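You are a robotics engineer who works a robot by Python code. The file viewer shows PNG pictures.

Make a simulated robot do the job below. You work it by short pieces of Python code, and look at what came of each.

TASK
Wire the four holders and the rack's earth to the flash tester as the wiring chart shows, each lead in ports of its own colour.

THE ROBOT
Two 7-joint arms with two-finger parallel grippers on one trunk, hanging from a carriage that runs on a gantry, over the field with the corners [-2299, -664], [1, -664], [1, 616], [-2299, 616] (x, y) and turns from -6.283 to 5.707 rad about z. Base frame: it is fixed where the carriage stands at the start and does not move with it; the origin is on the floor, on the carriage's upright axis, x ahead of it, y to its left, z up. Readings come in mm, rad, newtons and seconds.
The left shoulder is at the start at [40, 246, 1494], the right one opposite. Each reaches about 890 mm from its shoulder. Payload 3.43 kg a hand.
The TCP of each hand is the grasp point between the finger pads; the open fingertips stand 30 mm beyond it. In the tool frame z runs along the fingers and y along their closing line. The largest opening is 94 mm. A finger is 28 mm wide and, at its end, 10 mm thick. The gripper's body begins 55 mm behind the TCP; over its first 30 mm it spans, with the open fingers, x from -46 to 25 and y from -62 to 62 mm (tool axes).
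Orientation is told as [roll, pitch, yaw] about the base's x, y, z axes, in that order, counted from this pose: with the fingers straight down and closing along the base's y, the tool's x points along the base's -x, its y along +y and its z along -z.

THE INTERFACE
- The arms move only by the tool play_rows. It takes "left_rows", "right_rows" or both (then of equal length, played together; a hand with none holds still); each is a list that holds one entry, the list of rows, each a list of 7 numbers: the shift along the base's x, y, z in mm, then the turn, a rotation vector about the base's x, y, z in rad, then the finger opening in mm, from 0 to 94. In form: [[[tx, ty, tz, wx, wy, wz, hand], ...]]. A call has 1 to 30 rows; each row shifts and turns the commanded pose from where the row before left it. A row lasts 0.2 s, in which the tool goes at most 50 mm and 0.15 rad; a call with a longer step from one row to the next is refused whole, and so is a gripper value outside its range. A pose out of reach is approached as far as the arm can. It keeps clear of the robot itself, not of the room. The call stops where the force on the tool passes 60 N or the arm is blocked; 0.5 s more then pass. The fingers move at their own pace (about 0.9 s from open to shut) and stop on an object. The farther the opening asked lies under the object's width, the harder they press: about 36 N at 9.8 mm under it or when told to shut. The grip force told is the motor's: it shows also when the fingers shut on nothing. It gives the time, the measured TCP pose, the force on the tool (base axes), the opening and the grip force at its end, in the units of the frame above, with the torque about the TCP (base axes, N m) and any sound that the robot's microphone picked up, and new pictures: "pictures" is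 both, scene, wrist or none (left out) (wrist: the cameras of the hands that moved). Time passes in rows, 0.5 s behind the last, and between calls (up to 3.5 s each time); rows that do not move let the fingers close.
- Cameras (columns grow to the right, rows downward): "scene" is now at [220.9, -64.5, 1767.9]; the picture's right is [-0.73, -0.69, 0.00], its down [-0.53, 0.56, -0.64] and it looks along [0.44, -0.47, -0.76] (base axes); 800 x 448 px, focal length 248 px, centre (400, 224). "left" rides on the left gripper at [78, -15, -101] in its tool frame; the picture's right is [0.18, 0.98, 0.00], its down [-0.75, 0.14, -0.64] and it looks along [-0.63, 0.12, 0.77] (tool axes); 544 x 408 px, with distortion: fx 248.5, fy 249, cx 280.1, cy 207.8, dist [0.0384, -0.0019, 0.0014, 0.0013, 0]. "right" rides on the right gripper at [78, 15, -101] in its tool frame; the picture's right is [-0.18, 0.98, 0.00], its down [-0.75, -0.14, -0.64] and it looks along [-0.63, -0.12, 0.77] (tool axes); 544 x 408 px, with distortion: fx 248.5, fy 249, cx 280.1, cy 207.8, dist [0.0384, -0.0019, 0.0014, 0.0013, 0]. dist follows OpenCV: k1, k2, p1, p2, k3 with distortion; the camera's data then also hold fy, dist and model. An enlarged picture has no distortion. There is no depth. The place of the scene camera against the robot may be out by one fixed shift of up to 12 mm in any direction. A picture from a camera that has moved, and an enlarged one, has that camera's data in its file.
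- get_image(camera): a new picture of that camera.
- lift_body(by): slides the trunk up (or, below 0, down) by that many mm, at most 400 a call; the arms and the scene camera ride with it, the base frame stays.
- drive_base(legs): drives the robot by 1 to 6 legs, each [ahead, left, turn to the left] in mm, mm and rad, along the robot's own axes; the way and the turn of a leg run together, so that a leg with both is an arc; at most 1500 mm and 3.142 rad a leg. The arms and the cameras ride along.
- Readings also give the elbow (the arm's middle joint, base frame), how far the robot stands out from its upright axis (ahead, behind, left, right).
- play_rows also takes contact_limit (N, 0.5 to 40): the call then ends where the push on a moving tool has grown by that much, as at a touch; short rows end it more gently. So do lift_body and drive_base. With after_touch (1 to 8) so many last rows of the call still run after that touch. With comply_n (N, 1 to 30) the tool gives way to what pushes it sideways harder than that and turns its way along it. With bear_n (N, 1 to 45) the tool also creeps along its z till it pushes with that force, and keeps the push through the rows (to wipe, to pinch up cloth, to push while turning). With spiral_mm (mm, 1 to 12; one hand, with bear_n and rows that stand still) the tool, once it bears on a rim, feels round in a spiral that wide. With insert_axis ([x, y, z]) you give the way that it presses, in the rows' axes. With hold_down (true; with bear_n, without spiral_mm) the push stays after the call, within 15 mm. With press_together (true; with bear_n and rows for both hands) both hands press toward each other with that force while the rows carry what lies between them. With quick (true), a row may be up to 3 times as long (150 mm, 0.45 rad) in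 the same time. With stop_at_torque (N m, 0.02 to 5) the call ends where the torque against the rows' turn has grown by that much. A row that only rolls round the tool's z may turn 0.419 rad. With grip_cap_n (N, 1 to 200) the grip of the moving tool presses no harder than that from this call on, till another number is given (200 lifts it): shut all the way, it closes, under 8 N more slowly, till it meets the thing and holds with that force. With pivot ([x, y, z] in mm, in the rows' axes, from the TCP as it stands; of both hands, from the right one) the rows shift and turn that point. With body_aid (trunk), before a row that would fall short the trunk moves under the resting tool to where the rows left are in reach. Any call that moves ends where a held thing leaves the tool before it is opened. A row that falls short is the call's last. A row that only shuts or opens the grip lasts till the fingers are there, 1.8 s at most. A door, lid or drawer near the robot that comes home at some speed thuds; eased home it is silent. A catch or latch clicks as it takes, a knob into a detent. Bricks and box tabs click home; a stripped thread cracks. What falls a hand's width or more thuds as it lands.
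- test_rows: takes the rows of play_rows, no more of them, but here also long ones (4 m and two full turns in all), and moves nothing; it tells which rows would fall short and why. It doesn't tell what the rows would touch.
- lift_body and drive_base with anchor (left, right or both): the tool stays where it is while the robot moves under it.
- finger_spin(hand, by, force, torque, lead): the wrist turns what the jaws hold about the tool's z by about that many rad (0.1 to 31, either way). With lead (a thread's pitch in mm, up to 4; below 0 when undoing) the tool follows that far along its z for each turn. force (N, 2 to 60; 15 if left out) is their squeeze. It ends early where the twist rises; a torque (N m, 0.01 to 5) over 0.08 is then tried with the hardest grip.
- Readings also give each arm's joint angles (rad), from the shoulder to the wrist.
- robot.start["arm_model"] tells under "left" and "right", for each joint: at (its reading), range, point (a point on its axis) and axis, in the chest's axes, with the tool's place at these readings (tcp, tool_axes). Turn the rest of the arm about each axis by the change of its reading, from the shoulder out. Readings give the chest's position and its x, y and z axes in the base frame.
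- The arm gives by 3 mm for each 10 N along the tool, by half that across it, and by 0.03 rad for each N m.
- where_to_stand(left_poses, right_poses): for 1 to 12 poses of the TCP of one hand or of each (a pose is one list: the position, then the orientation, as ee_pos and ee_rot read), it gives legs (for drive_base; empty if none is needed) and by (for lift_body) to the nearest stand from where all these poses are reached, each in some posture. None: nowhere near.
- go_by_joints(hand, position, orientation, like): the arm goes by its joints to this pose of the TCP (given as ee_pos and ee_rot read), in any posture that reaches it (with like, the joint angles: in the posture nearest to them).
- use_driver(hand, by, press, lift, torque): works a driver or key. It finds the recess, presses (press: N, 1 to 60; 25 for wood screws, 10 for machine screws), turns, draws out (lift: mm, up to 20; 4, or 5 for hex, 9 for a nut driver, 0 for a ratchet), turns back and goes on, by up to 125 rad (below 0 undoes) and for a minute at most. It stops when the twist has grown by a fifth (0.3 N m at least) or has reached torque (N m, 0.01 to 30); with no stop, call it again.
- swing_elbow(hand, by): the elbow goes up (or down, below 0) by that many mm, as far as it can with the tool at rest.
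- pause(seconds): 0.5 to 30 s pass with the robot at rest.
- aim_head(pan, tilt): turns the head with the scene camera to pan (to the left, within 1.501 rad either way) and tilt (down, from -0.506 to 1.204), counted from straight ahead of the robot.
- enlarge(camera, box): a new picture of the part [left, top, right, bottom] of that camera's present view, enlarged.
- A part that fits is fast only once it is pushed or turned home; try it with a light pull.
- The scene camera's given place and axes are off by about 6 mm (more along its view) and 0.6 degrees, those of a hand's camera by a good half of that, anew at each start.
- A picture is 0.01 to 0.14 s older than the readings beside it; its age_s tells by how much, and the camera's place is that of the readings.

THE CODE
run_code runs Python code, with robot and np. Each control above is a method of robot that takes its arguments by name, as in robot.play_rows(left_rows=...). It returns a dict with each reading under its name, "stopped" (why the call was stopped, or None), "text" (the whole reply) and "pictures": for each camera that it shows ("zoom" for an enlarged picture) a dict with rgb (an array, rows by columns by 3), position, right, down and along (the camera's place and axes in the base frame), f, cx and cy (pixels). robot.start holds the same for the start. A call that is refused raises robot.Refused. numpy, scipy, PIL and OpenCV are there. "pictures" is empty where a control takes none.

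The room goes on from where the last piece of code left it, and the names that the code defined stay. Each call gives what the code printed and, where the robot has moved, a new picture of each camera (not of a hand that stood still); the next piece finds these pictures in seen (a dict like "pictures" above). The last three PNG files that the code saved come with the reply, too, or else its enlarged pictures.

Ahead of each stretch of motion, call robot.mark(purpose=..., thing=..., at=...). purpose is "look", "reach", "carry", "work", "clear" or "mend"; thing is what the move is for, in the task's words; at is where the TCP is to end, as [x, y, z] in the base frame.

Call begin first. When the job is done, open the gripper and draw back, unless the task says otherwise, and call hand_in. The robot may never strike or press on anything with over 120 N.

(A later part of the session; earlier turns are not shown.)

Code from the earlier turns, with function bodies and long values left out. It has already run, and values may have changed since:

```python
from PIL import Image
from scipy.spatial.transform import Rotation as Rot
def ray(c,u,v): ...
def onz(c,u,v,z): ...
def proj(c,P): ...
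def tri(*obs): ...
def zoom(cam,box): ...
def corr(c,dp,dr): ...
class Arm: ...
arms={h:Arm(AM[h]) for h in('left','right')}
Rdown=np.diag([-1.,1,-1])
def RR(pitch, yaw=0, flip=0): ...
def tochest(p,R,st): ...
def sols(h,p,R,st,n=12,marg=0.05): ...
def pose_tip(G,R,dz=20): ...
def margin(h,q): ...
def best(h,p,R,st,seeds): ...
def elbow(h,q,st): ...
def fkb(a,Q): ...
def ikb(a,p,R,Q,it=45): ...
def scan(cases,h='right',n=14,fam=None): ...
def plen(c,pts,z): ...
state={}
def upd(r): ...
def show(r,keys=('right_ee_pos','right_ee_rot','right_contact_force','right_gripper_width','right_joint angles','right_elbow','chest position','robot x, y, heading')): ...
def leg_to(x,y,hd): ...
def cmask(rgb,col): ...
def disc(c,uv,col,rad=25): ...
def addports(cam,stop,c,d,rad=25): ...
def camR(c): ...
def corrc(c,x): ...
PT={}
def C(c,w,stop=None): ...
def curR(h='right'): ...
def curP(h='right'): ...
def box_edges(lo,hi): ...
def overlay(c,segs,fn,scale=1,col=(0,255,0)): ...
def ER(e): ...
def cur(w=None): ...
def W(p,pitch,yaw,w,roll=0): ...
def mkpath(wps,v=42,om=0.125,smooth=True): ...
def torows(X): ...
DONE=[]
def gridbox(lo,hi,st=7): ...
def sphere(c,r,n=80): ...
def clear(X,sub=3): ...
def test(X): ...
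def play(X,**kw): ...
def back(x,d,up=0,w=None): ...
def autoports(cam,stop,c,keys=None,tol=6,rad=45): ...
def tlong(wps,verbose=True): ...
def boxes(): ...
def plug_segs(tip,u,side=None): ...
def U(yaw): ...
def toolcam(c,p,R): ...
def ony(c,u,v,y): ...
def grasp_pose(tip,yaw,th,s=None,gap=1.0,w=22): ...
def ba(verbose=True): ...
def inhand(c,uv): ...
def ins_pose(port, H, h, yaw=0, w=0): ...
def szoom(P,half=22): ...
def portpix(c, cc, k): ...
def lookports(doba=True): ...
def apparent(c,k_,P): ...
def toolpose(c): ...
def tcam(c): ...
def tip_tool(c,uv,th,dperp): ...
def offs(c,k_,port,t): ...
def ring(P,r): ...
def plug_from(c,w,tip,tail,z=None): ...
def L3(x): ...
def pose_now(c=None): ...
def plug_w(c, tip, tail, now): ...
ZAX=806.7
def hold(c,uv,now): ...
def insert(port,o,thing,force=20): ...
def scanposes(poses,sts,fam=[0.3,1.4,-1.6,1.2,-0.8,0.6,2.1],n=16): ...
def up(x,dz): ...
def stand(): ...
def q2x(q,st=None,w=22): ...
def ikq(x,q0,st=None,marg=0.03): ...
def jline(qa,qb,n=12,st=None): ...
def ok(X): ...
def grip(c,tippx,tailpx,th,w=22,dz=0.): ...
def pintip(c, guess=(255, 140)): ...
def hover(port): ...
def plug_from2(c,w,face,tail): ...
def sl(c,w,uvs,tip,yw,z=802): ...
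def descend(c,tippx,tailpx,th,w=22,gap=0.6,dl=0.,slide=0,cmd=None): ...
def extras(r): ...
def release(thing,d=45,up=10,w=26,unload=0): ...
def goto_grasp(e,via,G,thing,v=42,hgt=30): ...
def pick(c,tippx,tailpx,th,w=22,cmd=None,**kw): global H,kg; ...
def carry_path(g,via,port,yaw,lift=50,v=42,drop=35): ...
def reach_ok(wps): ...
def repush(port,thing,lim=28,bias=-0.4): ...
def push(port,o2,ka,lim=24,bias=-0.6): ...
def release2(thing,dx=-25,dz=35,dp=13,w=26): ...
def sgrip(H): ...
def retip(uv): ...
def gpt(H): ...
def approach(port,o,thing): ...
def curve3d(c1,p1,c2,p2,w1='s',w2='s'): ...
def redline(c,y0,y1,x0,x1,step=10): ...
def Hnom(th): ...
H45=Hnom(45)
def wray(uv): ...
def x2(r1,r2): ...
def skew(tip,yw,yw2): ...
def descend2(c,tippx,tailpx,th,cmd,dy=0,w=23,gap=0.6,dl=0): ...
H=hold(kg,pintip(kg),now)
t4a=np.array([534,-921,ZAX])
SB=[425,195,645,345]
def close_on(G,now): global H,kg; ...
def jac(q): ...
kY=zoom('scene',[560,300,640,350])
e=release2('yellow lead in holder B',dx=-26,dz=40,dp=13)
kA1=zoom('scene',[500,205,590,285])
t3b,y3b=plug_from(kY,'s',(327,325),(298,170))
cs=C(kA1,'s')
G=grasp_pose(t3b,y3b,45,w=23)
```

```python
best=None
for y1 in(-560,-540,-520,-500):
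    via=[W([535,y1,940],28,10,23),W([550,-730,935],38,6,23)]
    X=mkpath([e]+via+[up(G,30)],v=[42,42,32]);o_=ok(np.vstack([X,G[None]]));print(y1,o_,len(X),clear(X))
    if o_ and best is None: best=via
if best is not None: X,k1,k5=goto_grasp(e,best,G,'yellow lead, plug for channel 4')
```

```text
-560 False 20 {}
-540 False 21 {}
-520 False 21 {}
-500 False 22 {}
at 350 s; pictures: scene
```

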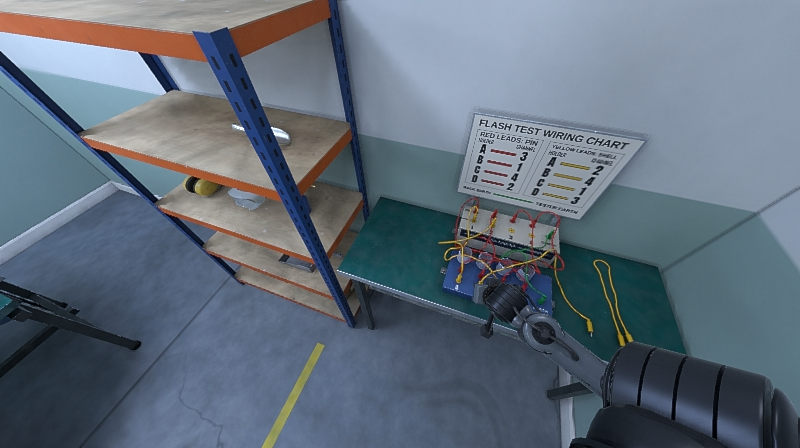

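```python
robot.mark(purpose='reach',thing='yellow lead, plug for channel 4',at=L3(G))
r=upd(robot.swing_elbow(hand='right',by=260));show(r);print([l for l in r['text'].split('\n') if ':' not in l])
e=pose_now();e[6]=23
via=[W([525,-620,935],-10,10,23),W([560,-770,915],30,6,23)]
X=mkpath([e]+via+[up(G,30)],v=[42,42,32]);test(np.vstack([X,G[None]]))
```

```text
stopped: None {'ee_pos': [524.1, -495.2, 909.7], 'ee_rot': [0.007, -0.557, 0.184], 'contact_force': [0.1, 0.9, -0.2], 'gripper_width': 25.9, 'joint angles': [-0.784, 1.382, 0.098, 2.325, -1.025, -1.114, 3.005], 'elbow': [541.0, -764.9, 1260.1], 'chest position': [-0.3, -551.0, 1322.0], 'robot x, y, heading': [3.4, -553.2, 1.157]}
[]
test: right hand would fall short: row 5, 6, 7, 8, 9, 10, 11 (row 5: joint 1, 5 at its end (1 is at the shoulder); short by 4.0 mm and 0.017 rad; another posture of the arm reaches the last pose; with body_aid the robot looks for a place from which the rows are in reach)
rows 15 clear {('fing', 'bench'): 1.0}
at 353 s; pictures: scene
```

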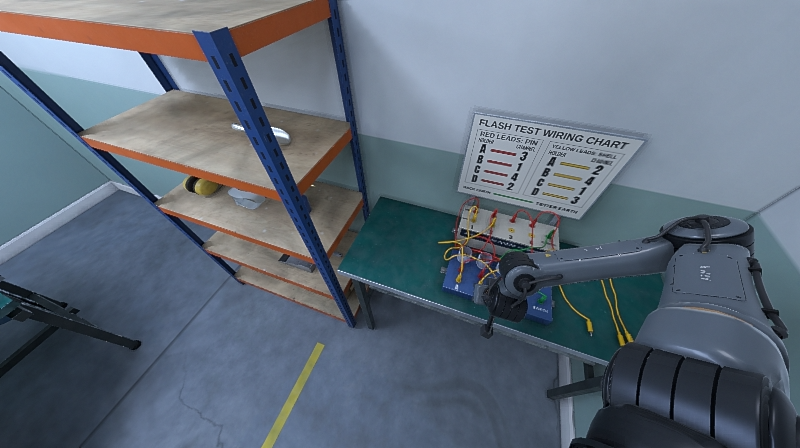

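```python
import time
t0=time.time();found=[]
cands=[([x1,y1,z1],p1,w1,[x2_,y2,z2],p2,w2) for (x1,y1,z1,p1,w1) in [(535,-540,935,10,15),(535,-600,935,-25,15),(535,-560,930,25,20),(530,-660,930,-25,10),(540,-600,960,-10,25),(560,-620,975,-20,10)] for (x2_,y2,z2,p2,w2) in [(560,-770,915,35,10),(560,-800,905,0,6),(590,-760,950,20,15)]]
for c in cands:
    via=[W(c[0],c[1],c[2],23),W(c[3],c[4],c[5],23)]
    X=mkpath([e]+via+[up(G,30)],v=[42,42,32]);t_=robot.test_rows(right_rows=[torows(np.vstack([X,G[None]]))])['text'];print(c,len(X),t_[28:130] if 'every' not in t_ else 'OK',clear(X) if 'every' in t_ else '')
print(time.time()-t0)
```

```text
([535, -540, 935], 10, 15, [560, -770, 915], 35, 10) 18  row 9, 10, 11, 12, 13 (row 9: joint 1, 5 at its end (1 is at the shoulder); short by 33.0 mm and 0.07 
([535, -540, 935], 10, 15, [560, -800, 905], 0, 6) 22  row 9, 10, 11, 12, 13, 14, 22 (row 9: joint 1, 5 at its end (1 is at the shoulder); short by 26.0 mm  
([535, -540, 935], 10, 15, [590, -760, 950], 20, 15) 19  row 9, 10, 11, 12, 13 (row 9: joint 1, 5 at its end (1 is at the shoulder); short by 38.0 mm and 0.03 
([535, -600, 935], -25, 15, [560, -770, 915], 35, 10) 17  row 7, 8, 9, 10, 11, 12 (row 7: joint 1, 5 at its end (1 is at the shoulder); short by 10.0 mm and 0. 
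([535, -600, 935], -25, 15, [560, -800, 905], 0, 6) 17  row 9, 10, 11, 12, 13, 14, 15 (row 9: joint 1, 5 at its end (1 is at the shoulder); short by 25.0 mm  
([535, -600, 935], -25, 15, [590, -760, 950], 20, 15) 16  row 7, 8, 9, 10, 11 (row 7: joint 1, 5 at its end (1 is at the shoulder); short by 23.0 mm and 0.105  
([535, -560, 930], 25, 20, [560, -770, 915], 35, 10) 19  row 10, 11, 12, 13, 14 (row 10: joint 1, 5 at its end (1 is at the shoulder); short by 22.0 mm and 0. 
([535, -560, 930], 25, 20, [560, -800, 905], 0, 6) 24  row 10, 11, 12, 13, 14, 15, 16, 21, 22, 23, 24 (row 10: joint 1, 5 at its end (1 is at the shoulder); 
([535, -560, 930], 25, 20, [590, -760, 950], 20, 15) 20  row 10, 11, 12, 13, 14, 19, 20 (row 10: joint 1, 5 at its end (1 is at the shoulder); short by 25.0 m 
([530, -660, 930], -25, 10, [560, -770, 915], 35, 10) 19  row 9, 10, 11, 12, 13, 14 (row 9: joint 1, 5 at its end (1 is at the shoulder); short by 13.0 mm and  
([530, -660, 930], -25, 10, [560, -800, 905], 0, 6) 17  row 9, 10, 11, 12, 13, 14, 15 (row 9: joint 1, 5 at its end (1 is at the shoulder); short by 20.0 mm  
([530, -660, 930], -25, 10, [590, -760, 950], 20, 15) 18  row 8, 9, 10, 11, 12, 13, 14 (row 8: joint 1, 5 at its end (1 is at the shoulder); short by 6.0 mm an 
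([540, -600, 960], -10, 25, [560, -770, 915], 35, 10) 17  row 6, 7, 8, 9, 10, 11, 12 (row 6: joint 1, 5 at its end (1 is at the shoulder); short by 22.0 mm and 
([540, -600, 960], -10, 25, [560, -800, 905], 0, 6) 18  row 6, 8, 10, 11, 12, 13, 14, 15, 16 (row 6: joint 1, 5 at its end (1 is at the shoulder); short by 1 
([540, -600, 960], -10, 25, [590, -760, 950], 20, 15) 15  row 5, 6, 7, 8, 9, 10 (row 5: joint 1, 5 at its end (1 is at the shoulder); short by 5.0 mm and 0.017 
([560, -620, 975], -20, 10, [560, -770, 915], 35, 10) 17  row 6, 7, 8, 9, 10, 11, 12 (row 6: joint 1, 5 at its end (1 is at the shoulder); short by 19.0 mm and 
([560, -620, 975], -20, 10, [560, -800, 905], 0, 6) 18  row 9, 10, 11, 12, 13, 14, 15, 16 (row 9: joint 1, 5 at its end (1 is at the shoulder); short by 35.0 
([560, -620, 975], -20, 10, [590, -760, 950], 20, 15) 16  row 6, 7, 8, 9, 10, 11, 13 (row 6: joint 1, 5 at its end (1 is at the shoulder); short by 24.0 mm and 
9.160678386688232
at 353 s; pictures: scene
```

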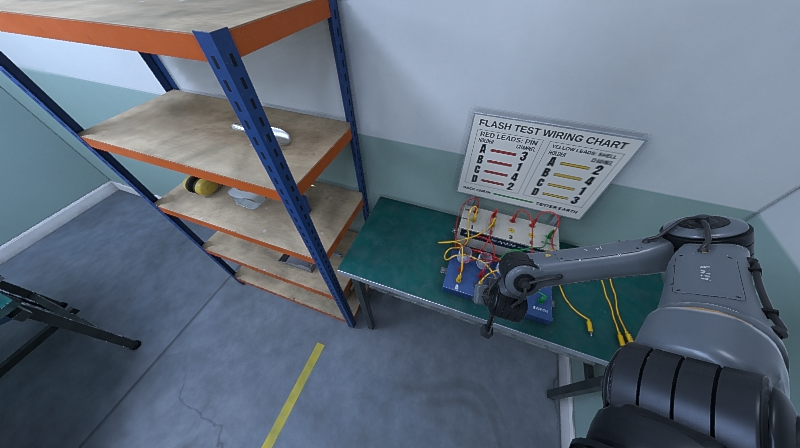

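```python
a=arms['right'];Rz=np.array(state['chest axes']).T;cp=np.array(state['chest position'])
def fkw(Q):
    x,R,P,A=fkb(a,np.array(Q));return x@Rz.T+cp,Rz@R,P@Rz.T+cp
def ikw(x,q0):
    Q,er=ikb(a,(Rz.T@(x[:3]-cp))[None],(Rz.T@ER(x[3:6]))[None],np.array([q0],float));return Q[0],er[0]
def jpath(q0,q1,n=16,w=23):
    Q=np.linspace(q0,q1,n);x,R,P=fkw(Q);return np.array([np.r_[p,Rot.from_matrix(Rm@Rdown.T).as_euler('xyz'),w] for p,Rm in zip(x,R)]),P
q0=np.array(state['right_joint angles']);print(fkw([q0])[0],curP())
for dz in(30,80):
    q1,er=ikw(up(G,dz),[0.5,1.45,-1.7,1.05,-1.2,0.85,1.9]);print(q1.round(2),er)
    Xj,P=jpath(q0,q1);print(np.c_[Xj[:,:3],np.degrees(Xj[:,3:6]),P[:,3]].round(0));print(clear(Xj))
```

```text
[[ 524.29 -496.87  907.88]] [ 524.1 -495.2  909.7]
[ 0.53  1.46 -1.96  0.91 -1.08  1.1   1.9 ] 1.2605476127560366e-15
[[ 524. -497.  908.    0.  -32.   11.  538. -766. 1257.]
 [ 519. -522.  871.   -6.  -23.   15.  539. -762. 1253.]
 [ 514. -550.  840.  -10.  -15.   17.  541. -758. 1250.]
 [ 508. -579.  815.  -13.   -6.   19.  542. -754. 1248.]
 [ 502. -610.  796.  -15.    2.   19.  543. -750. 1246.]
 [ 498. -640.  782.  -16.   10.   19.  545. -746. 1245.]
 [ 495. -670.  774.  -17.   18.   17.  546. -743. 1244.]
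 [ 495. -698.  770.  -18.   24.   16.  547. -740. 1244.]
 [ 498. -724.  771.  -18.   30.   14.  549. -737. 1245.]
 [ 503. -747.  776.  -17.   35.   12.  550. -734. 1245.]
 [ 511. -768.  784.  -16.   39.    9.  551. -732. 1247.]
 [ 522. -786.  795.  -14.   42.    7.  552. -729. 1248.]
 [ 536. -802.  808.  -12.   45.    5.  554. -728. 1250.]
 [ 553. -815.  824.   -9.   46.    4.  555. -727. 1253.]
 [ 572. -825.  842.   -5.   46.    4.  555. -726. 1255.]
 [ 594. -833.  862.   -0.   45.    4.  556. -725. 1258.]]
{('fing', 'rack'): -6.2, ('fing', 'bench'): -19.9, ('body', 'rack'): -17.8, ('body', 'bench'): -13.5, ('wrist', 'rack'): -0.7, ('body', 'plug_gR'): -4.2, ('wrist', 'plug_yC'): 18.2, ('wrist', 'plug_rD'): 3.3, ('wrist', 'plug_gR'): -4.8, ('wrist', 'holderD'): 4.9}
[ 0.17  1.59 -1.46  1.02 -1.27  1.01  1.79] 3.691108105070456e-14
[[ 524. -497.  908.    0.  -32.   11.  538. -766. 1257.]
 [ 523. -521.  876.   -6.  -24.   16.  540. -762. 1257.]
 [ 522. -549.  850.  -11.  -16.   20.  543. -757. 1257.]
 [ 521. -578.  830.  -14.   -7.   22.  545. -753. 1258.]
 [ 521. -609.  815.  -17.    1.   23.  547. -750. 1260.]
 [ 520. -640.  806.  -18.    9.   23.  549. -746. 1262.]
 [ 521. -671.  803.  -19.   16.   22.  550. -744. 1264.]
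 [ 523. -699.  804.  -20.   23.   21.  552. -741. 1267.]
 [ 526. -726.  809.  -19.   29.   19.  553. -740. 1270.]
 [ 530. -749.  817.  -19.   35.   16.  554. -738. 1274.]
 [ 536. -770.  829.  -18.   39.   13.  555. -738. 1278.]
 [ 544. -788.  842.  -16.   42.   11.  555. -738. 1282.]
 [ 553. -802.  858.  -13.   45.    8.  556. -738. 1286.]
 [ 565. -815.  874.   -9.   46.    6.  556. -739. 1290.]
 [ 578. -825.  893.   -5.   46.    5.  556. -741. 1295.]
 [ 594. -833.  912.   -0.   45.    4.  555. -743. 1299.]]
{('fing', 'rack'): -13.5, ('fing', 'plug_yC'): 16.8, ('fing', 'bench'): -19.9, ('body', 'plug_yC'): 14.3, ('body', 'rack'): -11.4, ('body', 'plug_gR'): -7.4, ('wrist', 'plug_gR'): -1.1, ('body', 'plug_rD'): 19.5, ('wrist', 'plug_rD'): 18.3}
at 353 s; pictures: none, as the robot has not moved
```

```python
cands=[([x1,y1,z1],p1,w1,[x2_,y2,z2],p2,w2) for (x1,y1,z1,p1,w1) in [(540,-500,935,40,10),(560,-500,950,45,25),(540,-520,935,45,10),(570,-520,955,40,10),(545,-540,935,45,30),(600,-520,980,20,20),(620,-560,1000,0,20)] for (x2_,y2,z2,p2,w2) in [(555,-740,930,45,10),(600,-740,960,45,20)]]
for c in cands:
    via=[W(c[0],c[1],c[2],23),W(c[3],c[4],c[5],23)]
    X=mkpath([e]+via+[up(G,30)],v=[42,42,32]);t_=robot.test_rows(right_rows=[torows(np.vstack([X,G[None]]))[:30]])['text'];print(c,len(X),t_[28:140] if 'every' not in t_ else 'OK',clear(X) if 'every' in t_ else '')
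```

```text
([540, -500, 935], 40, 10, [555, -740, 930], 45, 10) 23 OK {}
([540, -500, 935], 40, 10, [600, -740, 960], 45, 20) 24 OK {}
([560, -500, 950], 45, 25, [555, -740, 930], 45, 10) 24 OK {}
([560, -500, 950], 45, 25, [600, -740, 960], 45, 20) 24 OK {}
([540, -520, 935], 45, 10, [555, -740, 930], 45, 10) 23 OK {}
([540, -520, 935], 45, 10, [600, -740, 960], 45, 20) 24 OK {}
([570, -520, 955], 40, 10, [555, -740, 930], 45, 10) 23 OK {}
([570, -520, 955], 40, 10, [600, -740, 960], 45, 20) 23 OK {}
([545, -540, 935], 45, 30, [555, -740, 930], 45, 10) 23 OK {}
([545, -540, 935], 45, 30, [600, -740, 960], 45, 20) 24 OK {}
([600, -520, 980], 20, 20, [555, -740, 930], 45, 10) 20  row 8, 9, 10, 11, 12, 13, 14 (row 8: joint 1, 5 at its end (1 is at the shoulder); short by 10.0 mm and 0.07 ra 
([600, -520, 980], 20, 20, [600, -740, 960], 45, 20) 20  row 8, 9, 10, 11, 12, 13, 14 (row 8: joint 1, 5 at its end (1 is at the shoulder); short by 12.0 mm and 0.087 r 
([620, -560, 1000], 0, 20, [555, -740, 930], 45, 10) 18  row 5, 6, 7, 8, 9, 10, 11, 12 (row 5: joint 1, 5 at its end (1 is at the shoulder); short by 7.0 mm and 0.035 r 
([620, -560, 1000], 0, 20, [600, -740, 960], 45, 20) 19  row 5, 6, 7, 8, 9, 10, 11, 12, 13 (row 5: joint 1, 5 at its end (1 is at the shoulder); short by 3.0 mm and 0.0
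at 353 s; pictures: scene
```

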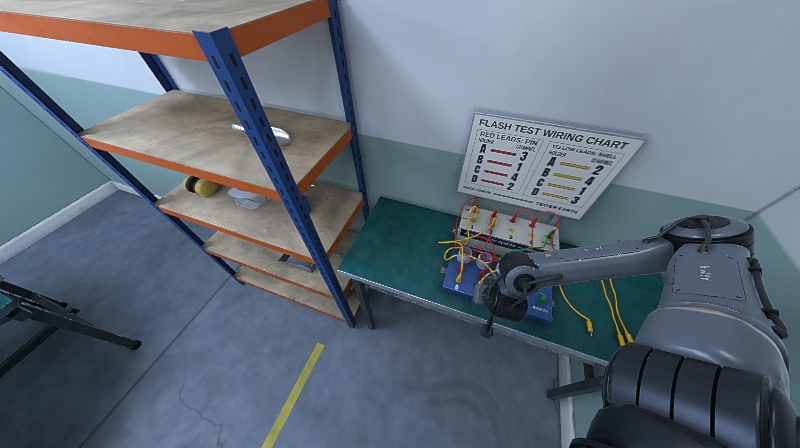

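```python
via=[W([540,-522,938],45,10,23),W([555,-740,932],45,9,23)]
X,k1,k5=goto_grasp(e,via,G,'yellow lead, plug for channel 4')
```

```text
rows 22 {}
every row is in reach
stopped: None {'ee_pos': [594.3, -835.2, 859.5], 'ee_rot': [0.005, 0.789, 0.065], 'contact_force': [-0.1, -1.2, -0.1], 'gripper_width': 22.4, 'joint angles': [0.236, 1.316, -1.567, 0.616, -1.452, 1.066, 1.538], 'elbow': [545.9, -714.9, 1207.7], 'chest position': [0.2, -550.8, 1321.7], 'robot x, y, heading': [3.5, -553.2, 1.157]}
  off [ 0.1 -2.3 -2.5] [ 0.01  0.   -0.  ]
at 359 s; pictures: scene, right, v1.png, v2.png
```

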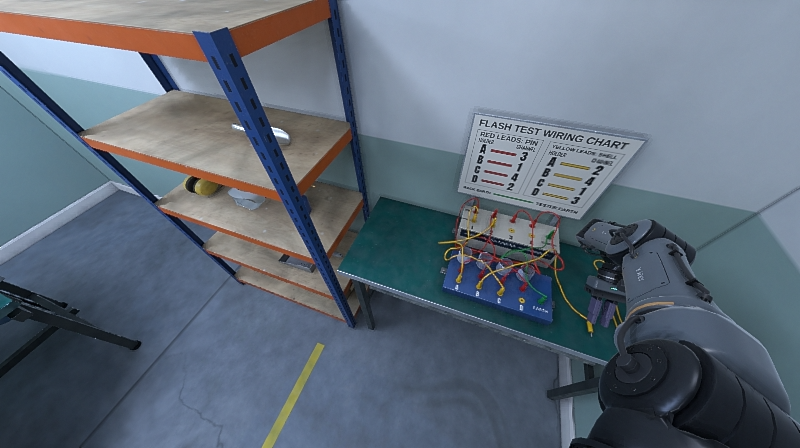

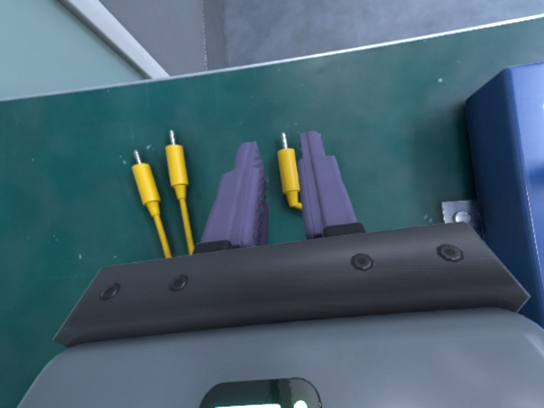

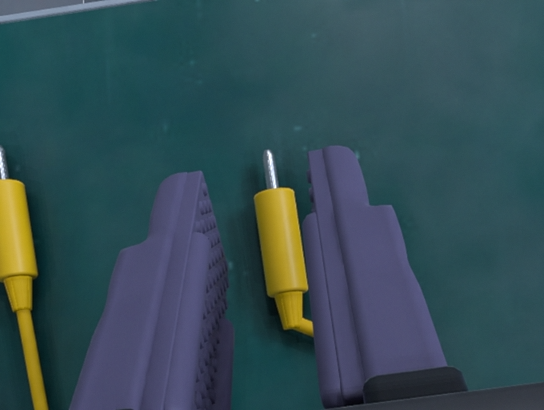

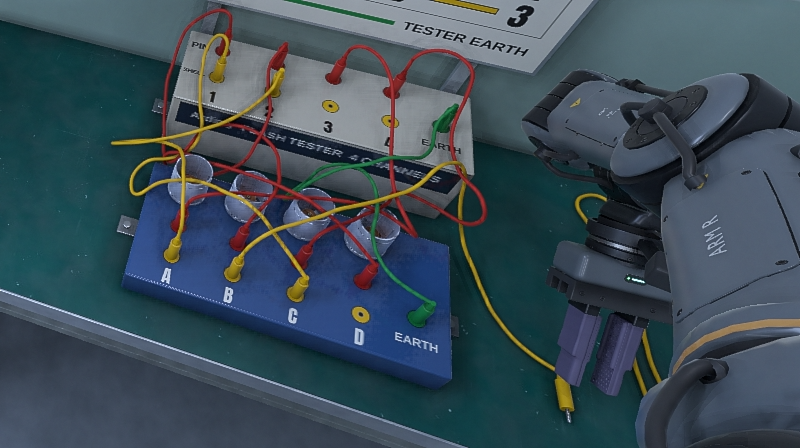

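```python
G,now=descend2(k1,(267,150),(292,328),45,X[-1],dy=0,w=22)
g=close_on(G,now)
for yw in(6,0,12):
    I=ins_pose('y4',H,7,yw);E=ins_pose('y4',H,-18,yw)
    wp=[g,up(g,55),W([610,-780,980],12,5,0),W([680,-660,1030],-35,yw,0),up(I,35),I,E];print(yw,reach_ok(wp),clear(mkpath(wp[1:-1])))
```

```text
tip [ 545.8 -836.9  806.7] len 53.3 yaw 3.6
test: every row is in reach
rows 5 clear {('fing', 'bench'): 0.6}
stopped: None {'ee_pos': [594.0, -832.4, 831.3], 'ee_rot': [0.005, 0.789, 0.065], 'contact_force': [0.9, -0.3, -0.7], 'gripper_width': 22.4, 'joint angles': [0.316, 1.272, -1.77, 0.625, -1.246, 1.169, 1.71], 'elbow': [543.4, -707.5, 1195.4], 'chest position': [0.7, -550.2, 1321.5], 'robot x, y, heading': [3.5, -553.2, 1.157]}
  off [-0.3  1.5 -0.3] [0.01 0.   0.  ]
left [ 0.92 -1.04  0.02 -0.   -0.    0.   -0.4 ]
stopped: None {'ee_pos': [594.0, -832.2, 831.3], 'ee_rot': [0.005, 0.787, 0.073], 'contact_force': [-0.6, -0.8, 0.5], 'gripper_width': 10.3, 'joint angles': [0.319, 1.272, -1.768, 0.628, -1.25, 1.159, 1.705], 'elbow': [545.0, -707.5, 1196.0], 'chest position': [0.7, -550.1, 1321.5], 'robot x, y, heading': [3.5, -553.2, 1.157]}
(256.78512396694214, 131.0)
t [17.1  0.2 52.5] s 24.2 th 45.2
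6 (True, 'every row is in reach') {}
0 (True, 'every row is in reach') {}
12 (True, 'every row is in reach') {}
at 361 s; pictures: scene, right, v1.png, v2.png
```

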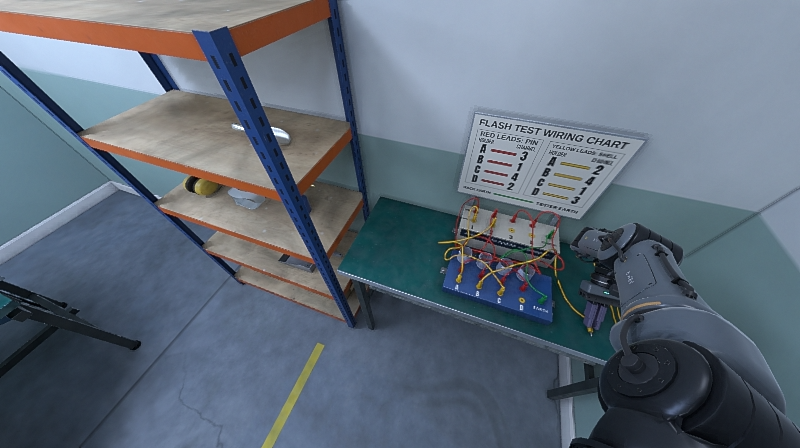

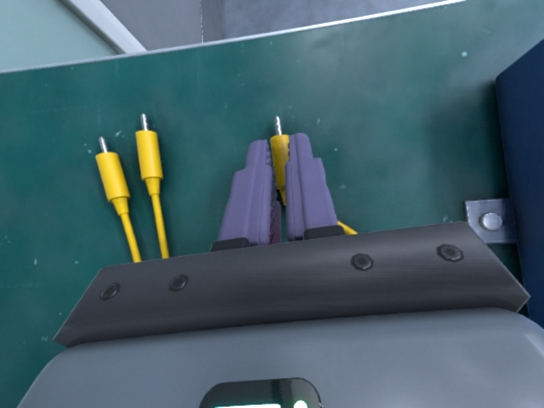

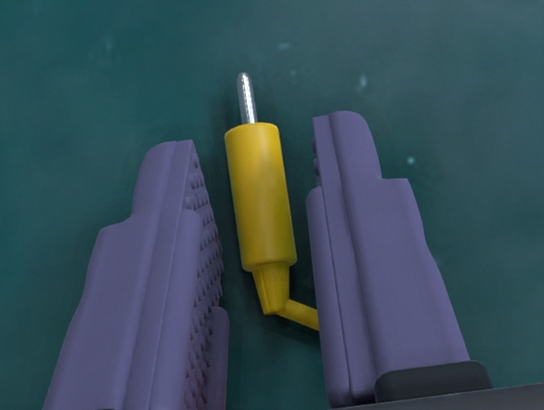

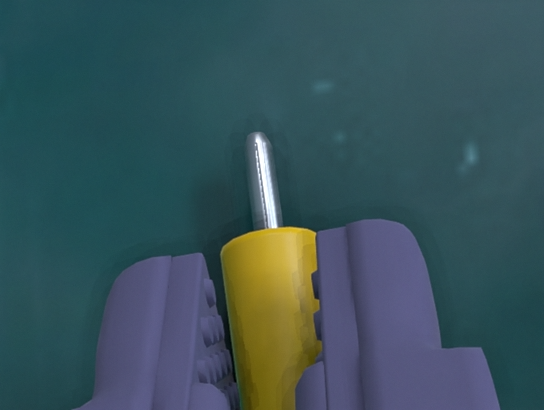

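```python
yw=7;I=ins_pose('y4',H,7,yw);E=ins_pose('y4',H,-13.7,yw)
wp=[g,up(g,55),W([610,-780,980],12,5,0),W([680,-665,1025],-35,yw,0),I+[-10,-9,30,0,0,0,0],I]
X=mkpath(wp,v=[22,42,42,35,15]);test(X);assert ok(X)
robot.mark(purpose='carry',thing='yellow lead to tester channel 4',at=L3(E));r=play(X);o,k5=hover('y4')
print(np.linalg.svd(jac(state['right_joint angles'])[0])[1].round(2))
```

```text
test: every row is in reach
rows 21 clear {('fing', 'bench'): 0.6}
stopped: None {'ee_pos': [774.6, -628.1, 953.9], 'ee_rot': [-0.001, -0.782, 0.118], 'contact_force': [-0.5, -0.4, -0.4], 'gripper_width': 10.3, 'joint angles': [0.74, 1.943, -1.696, 1.88, -0.115, -0.6, 2.382], 'elbow': [513.5, -805.9, 1387.8], 'chest position': [1.3, -551.1, 1319.8], 'robot x, y, heading': [3.5, -553.2, 1.157]}
  off [-0.  -1.5 -2. ] [-0.  0. -0.]
ports seen {'y3': ([3.1, -3.6], 1.09), 'y4': ([1.5, -3.1], 1.09)}
[-0.4   0.58  0.65 -0.38 -0.31  0.03] offset [-1.38  0.88 -5.24] tip px [256.96 181.87]
[3.22 2.95 1.07 0.76 0.55 0.32]
at 366 s; pictures: scene, right, v0.png, v1.png
```

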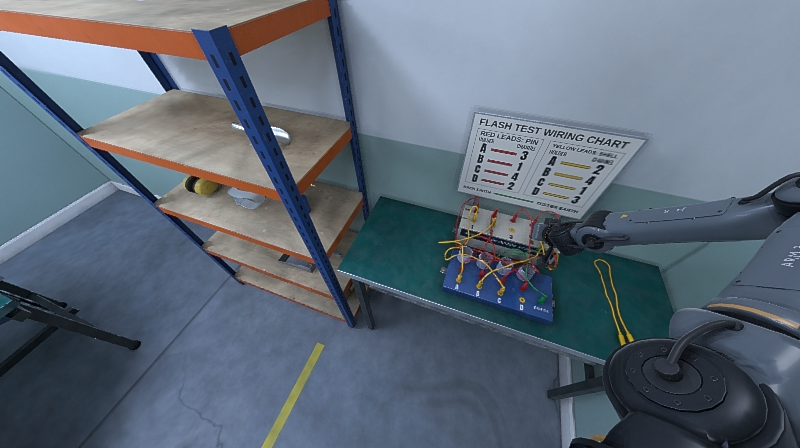

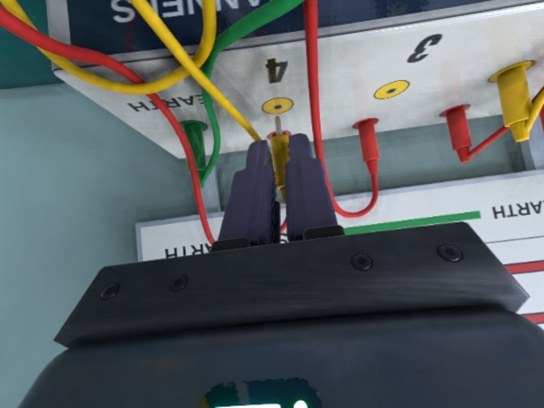

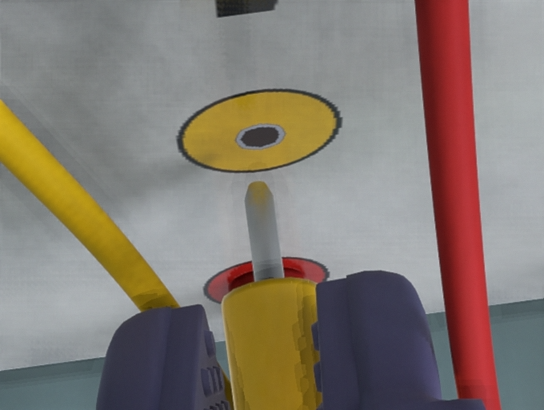

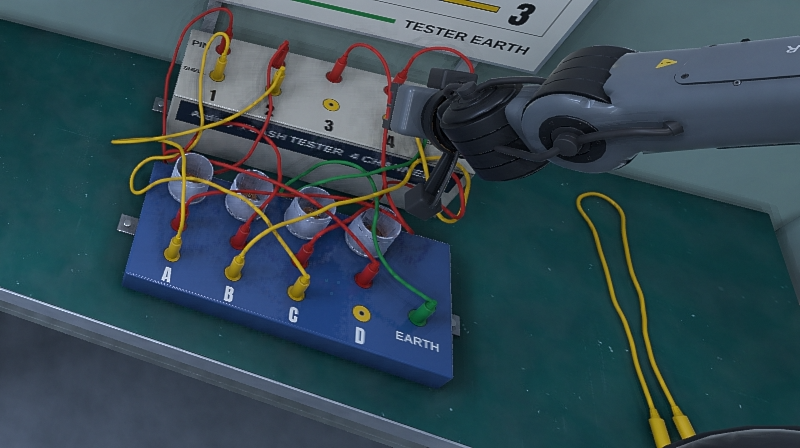

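```python
o2,ka=approach('y4',o,'yellow lead into tester channel 4');r=push('y4',o2,ka)
```

```text
stopped: None {'ee_pos': [774.3, -625.7, 950.7], 'ee_rot': [-0.001, -0.782, 0.118], 'contact_force': [-0.2, 0.1, 0.6], 'gripper_width': 10.3, 'joint angles': [0.738, 1.934, -1.702, 1.878, -0.11, -0.604, 2.384], 'elbow': [516.1, -804.7, 1385.8], 'chest position': [1.3, -551.1, 1319.8], 'robot x, y, heading': [3.5, -553.2, 1.157]}
ports seen {'y3': ([-1.1, 2.0], 1.06), 'y4': ([-1.2, 2.5], 1.08)}
offset now [-0.6 -0.3 -2.3]
stopped: stopped in row 12 (right hand): the force on the tool changed by as much as was asked; the commanded pose now lies on the row's line, as far along as the tool got {'ee_pos': [774.6, -627.0, 935.2], 'ee_rot': [0.009, -0.801, 0.111], 'contact_force': [1.0, 1.1, 2.3], 'gripper_width': 10.3, 'joint angles': [0.717, 1.892, -1.74, 1.85, -0.03, -0.632, 2.374], 'elbow': [524.5, -793.9, 1376.0], 'chest position': [1.7, -551.0, 1319.6], 'robot x, y, heading': [3.5, -553.2, 1.157]}
['heard: snap']
tip - port [  1.    0.5 -13.7]
at 369 s; pictures: scene, right, v0.png
```

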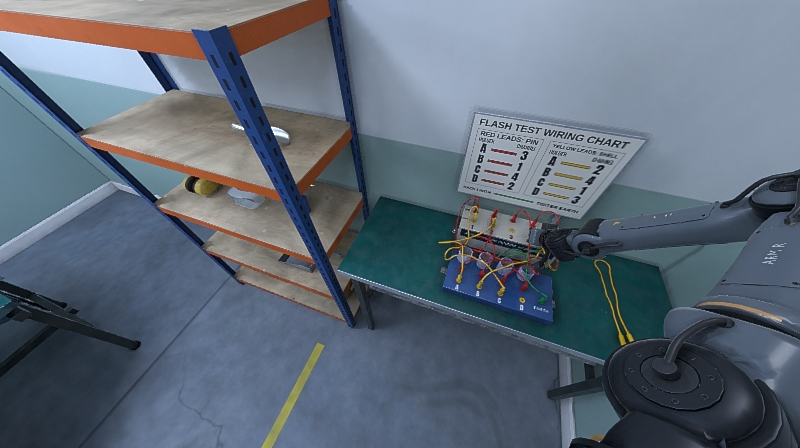

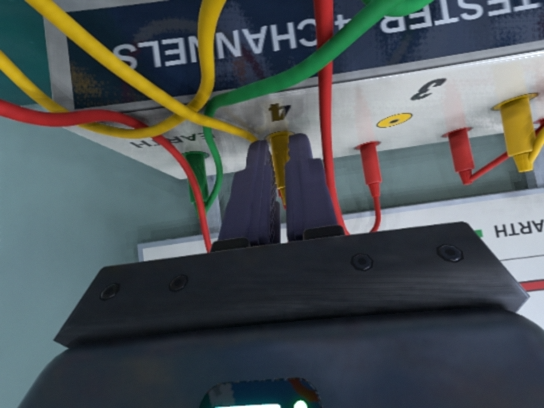

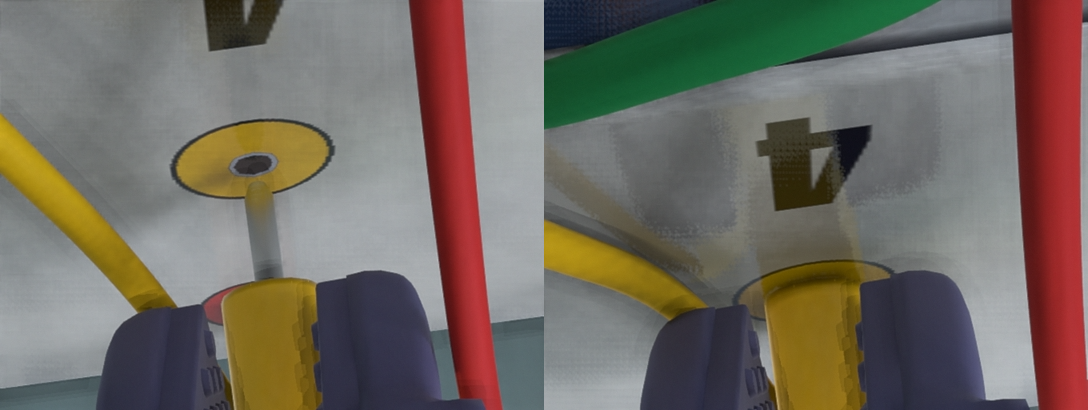

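```python
kY=zoom('scene',[600,315,660,360]);Image.fromarray(kY['rgb']).save('v0.png')
def localik(q,X):
    q=np.array(q,float);out=[]
    for x in X:
        p=Rz.T@(x[:3]-cp);R=Rz.T@ER(x[3:6])
        for it in range(12):
            xx,Rx,P,A=fkb(a,q[None]);er=np.r_[(p-xx[0])/300,Rot.from_matrix(R@Rx[0].T).as_rotvec()]
            J=np.concatenate([np.cross(A,xx[:,None]-P)/300,A],2).transpose(0,2,1)[0]
            q=np.clip(q+J.T@np.linalg.solve(J@J.T+0.001*np.eye(6),er),a.lim[:,0],a.lim[:,1])
        out.append((q.copy(),np.linalg.svd(J)[1][-1],np.linalg.norm(er)))
    return out
Rz=np.array(state['chest axes']).T;cp=np.array(state['chest position'])
G4=grasp_pose(t4a,8,45)
for port,yws in(('yB',[12]),('yD',[-15,-5,5,15,25])):
  for yw in yws:
    I=ins_pose(port,H45,7,yw);E=ins_pose(port,H45,-13.7,yw)
    X=mkpath([G4,up(G4,55),W([580,-800,950],10,8,0),W([560,PT[port][1]-60,955],-30,yw,0),up(I,35),I,E])
    o_=localik([0.4,1.4,-1.8,0.8,-1.1,1.1,1.7],X);print(port,yw,o_[-1][0].round(2),round(o_[-1][1],3),round(o_[-1][2],4))
```

```text
yB 12 [ 0.03  1.43 -1.27  2.18  0.75 -1.29  1.7 ] 0.046 0.0
yD -15 [ 1.75  1.89 -2.57  2.27 -0.33 -1.43  2.78] 0.089 0.461
yD -5 [-0.15  1.54 -1.39  2.21  0.98 -1.32  1.92] 0.032 0.0
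yD 5 [ 0.32  1.53 -1.98  2.19  1.21 -1.14  1.67] 0.107 0.0
yD 15 [ 0.42  1.55 -2.15  2.17  1.23 -0.96  1.59] 0.167 0.0
yD 25 [ 0.44  1.59 -2.22  2.14  1.21 -0.77  1.54] 0.218 0.0
at 369 s; pictures: v0.png
```

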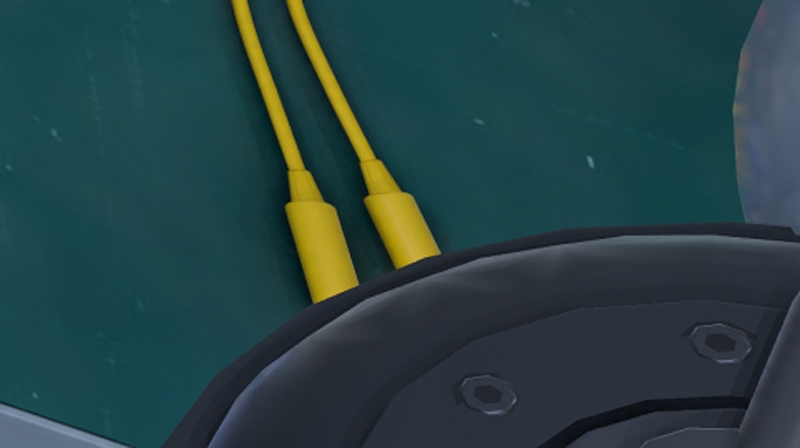

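```python
cs=C(kY,'s');tl=onz(cs,297,172,ZAX);b_=onz(cs,336,296,ZAX);y4a=np.degrees(np.arctan2(*(tl-b_)[1::-1]));t4a=tl-53.3*U(y4a);print(t4a.round(1),y4a)
G=grasp_pose(t4a,y4a,45,w=22);G[:3]+=3.5*U(y4a+90)
c0=pose_now();c0[6]=24;e1=back(c0,45,10);e2=W([700,-680,1015],-25,7,23);via=[W([630,-820,960],18,8,22)]
X=mkpath([c0,e1,e2]+via+[up(G,30)],v=[22,38,42,32]);test(np.vstack([X,G[None]]));assert ok(np.vstack([X,G[None]]))
robot.mark(purpose='clear',thing='yellow lead in channel 4',at=L3(e1))
rows=torows(X);r=play([[0,0,0,0,0,0,24]]+rows[:4]);DONE.append('y4')
robot.mark(purpose='reach',thing='yellow lead for holder D',at=L3(G));r=play(X[4:])
k1=zoom('right',[200,70,370,240]);k5=zoom('scene',SB);Image.fromarray(k1['rgb']).save('v1.png');Image.fromarray(k5['rgb']).save('v2.png')
```

```text
[ 533.4 -921.2  806.7] 6.974975204145849
test: every row is in reach
rows 19 clear {('fing', 'tester'): 4.0, ('fing', 'plug_gT'): 19.6, ('fing', 'bench'): 1.0}
stopped: None {'ee_pos': [731.9, -641.4, 982.2], 'ee_rot': [0.001, -0.698, 0.121], 'contact_force': [0.3, 0.4, -0.6], 'gripper_width': 24.5, 'joint angles': [0.724, 2.089, -1.655, 2.046, -0.213, -0.553, 2.423], 'elbow': [489.3, -824.1, 1422.6], 'chest position': [1.3, -551.0, 1319.8], 'robot x, y, heading': [3.5, -553.2, 1.157]}
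stopped: None {'ee_pos': [579.3, -912.6, 861.8], 'ee_rot': [0.011, 0.802, 0.129], 'contact_force': [-0.8, -0.3, -0.8], 'gripper_width': 22.6, 'joint angles': [0.223, 1.466, -1.899, 0.894, -0.782, 1.183, 1.957], 'elbow': [548.3, -742.2, 1254.4], 'chest position': [1.5, -551.1, 1319.8], 'robot x, y, heading': [3.5, -553.2, 1.157]}
  off [-1.8 -0.7 -0.2] [0.01 0.02 0.01]
at 374 s; pictures: scene, right, v1.png, v2.png
```

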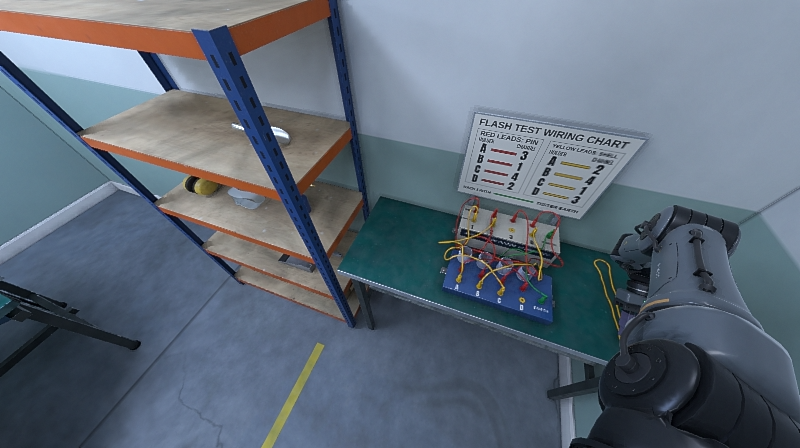

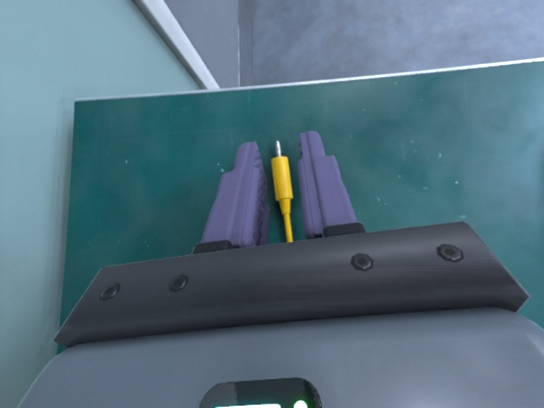

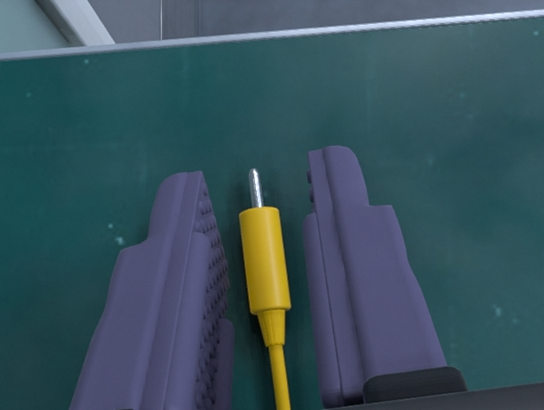

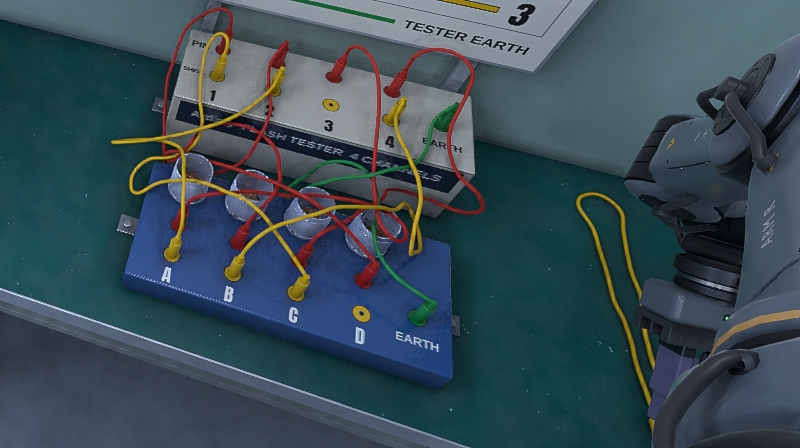

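```python
tl=onz(cs,370,162,ZAX);b_=onz(cs,419,262,ZAX);y4b=np.degrees(np.arctan2(*(tl-b_)[1::-1]));t4b=tl-53.3*U(y4b);print(t4b.round(1),y4b)
for s_ in(13.7,28,43.7): P=t4b+s_*U(y4b)-t4a;print(round(P@U(y4a)-13.7,1),round(P@U(y4a+90),1))
now=pose_now(k1);tip,yw=plug_w(k1,(253,168),(275,345),now)
G=grasp_pose(tip,yw,45,gap=1.1,w=22);G[:3]+=3.7*U(yw+90);now[:6]=(now[:6]+X[-1][:6])/2;now[6]=22
X=mkpath([now,up(G,16)],v=12,smooth=False);X2=mkpath([up(G,16),G],v=4,smooth=False);X=np.vstack([X,X2[1:]]);test(X);assert ok(X)
r=play(X,contact_limit=8);k=zoom('right',[215,90,345,240]);Image.fromarray(k['rgb']).save('v1.png');now=pose_now(k);print('left',(G-now).round(2))
```

```text
[ 545.9 -950.8  806.7] 16.071313353244545
8.6 -28.7
22.7 -26.5
38.3 -24.0
tip [ 533.6 -922.5  806.7] len 53.6 yaw 6.4
test: every row is in reach
rows 6 clear {('fing', 'bench'): 1.1}
stopped: None {'ee_pos': [580.3, -914.6, 831.6], 'ee_rot': [-0.001, 0.799, 0.111], 'contact_force': [0.0, 0.4, 0.0], 'gripper_width': 22.6, 'joint angles': [0.138, 1.361, -1.868, 0.764, -0.698, 1.237, 2.03], 'elbow': [542.0, -740.5, 1222.8], 'chest position': [1.4, -551.1, 1319.8], 'robot x, y, heading': [3.5, -553.2, 1.157]}
  off [-1.1 -1.2 -0.5] [-0.    0.01 -0.  ]
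left [ 0.58  1.23  0.68  0.   -0.01  0.   -0.6 ]
at 376 s; pictures: scene, right, v1.png
```

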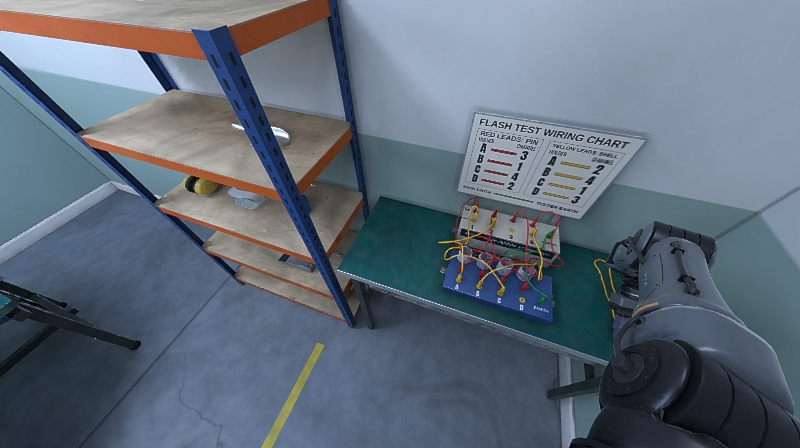

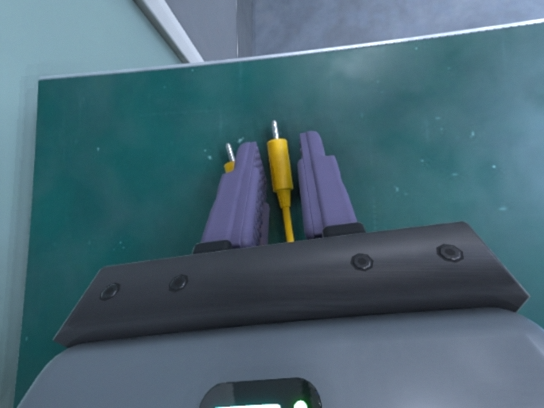

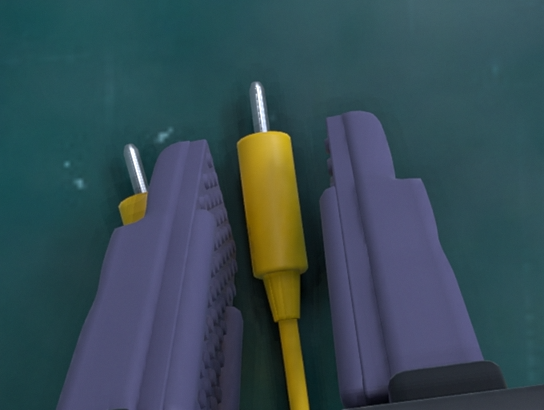

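```python
r=play([[0.8,0,0,0,0,0,0]]);kg=zoom('right',[240,90,320,170]);now=pose_now(kg);px=pintip(kg);print(px);H=hold(kg,px,now);Image.fromarray(kg['rgb']).save('v2.png');g=now.copy();g[6]=0
for yw in(20,15,25):
    I=ins_pose('yD',H,7,yw);E=ins_pose('yD',H,-18,yw)
    wp=[g,up(g,55),W([575,-820,945],10,12,0),W([555,-690,955],-32,yw,0),up(I,35),I,E];print(yw,reach_ok(wp),clear(mkpath(wp[1:-1])),clear([ins_pose('yD',H,-13.7,yw)]))
```

```text
stopped: None {'ee_pos': [581.2, -915.2, 832.0], 'ee_rot': [-0.001, 0.799, 0.111], 'contact_force': [0.4, -0.2, -0.5], 'gripper_width': 10.7, 'joint angles': [0.141, 1.358, -1.874, 0.757, -0.7, 1.241, 2.028], 'elbow': [541.8, -738.6, 1219.7], 'chest position': [1.4, -551.1, 1319.8], 'robot x, y, heading': [3.5, -553.2, 1.157]}
(262.9736842105263, 143.0)
t [15.7  0.7 52.1] s 22.9 th 45.7
20 (True, 'every row is in reach') {} {('fing', 'rack'): 3.3}
15 (True, 'every row is in reach') {} {('fing', 'rack'): 3.3}
25 (True, 'every row is in reach') {} {('fing', 'rack'): 3.3}
at 377 s; pictures: scene, right, v2.png
```

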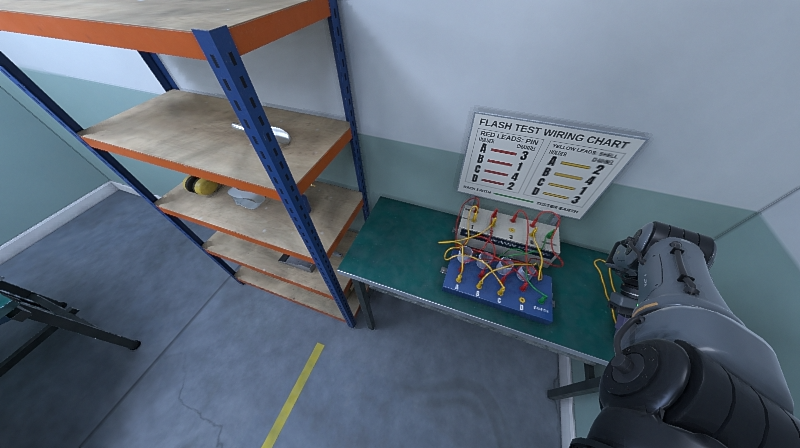

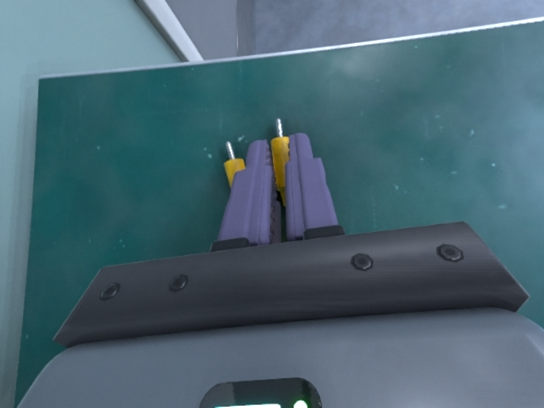

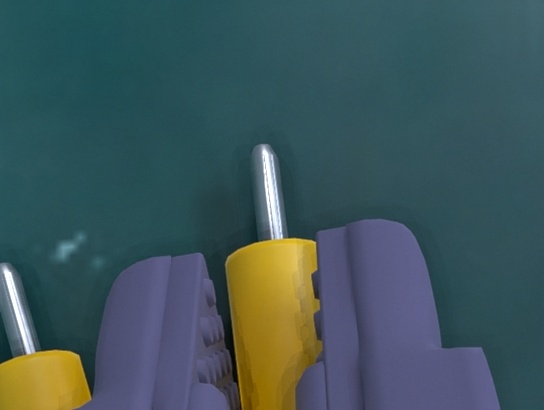

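```python
yw=20;I=ins_pose('yD',H,7,yw);E=ins_pose('yD',H,-13.7,yw)
wp=[g,up(g,55),W([575,-820,945],10,12,0),W([555,-690,955],-32,yw,0),up(I,35),I]
X=mkpath(wp,v=[22,42,42,35,15]);test(X);assert ok(X)
robot.mark(purpose='carry',thing='yellow lead to holder D',at=L3(E));r=play(X);o,k5=hover('yD')
print(np.linalg.svd(jac(state['right_joint angles'])[0])[1].round(2))
```

```text
test: every row is in reach
rows 20 clear {('fing', 'bench'): 1.0}
stopped: None {'ee_pos': [555.8, -630.0, 888.8], 'ee_rot': [-0.001, -0.775, 0.356], 'contact_force': [-0.1, -0.2, -0.1], 'gripper_width': 10.7, 'joint angles': [0.89, 1.681, -2.581, 2.208, 1.114, -0.822, 1.548], 'elbow': [539.8, -780.6, 1314.2], 'chest position': [1.1, -549.6, 1324.2], 'robot x, y, heading': [3.5, -553.2, 1.157]}
  off [ 2.6  2.8 -1.9] [-0.   -0.    0.01]
ports seen {'yD': ([-1.2, 0.6], 1.01)}
[ 0.27 -0.14 -0.05  0.07  0.12  0.05] offset [-2.68 -1.69 -5.97] tip px [263.13 193.97]
[2.92 2.4  1.4  0.54 0.52 0.16]
at 382 s; pictures: scene, right, v0.png, v1.png
```

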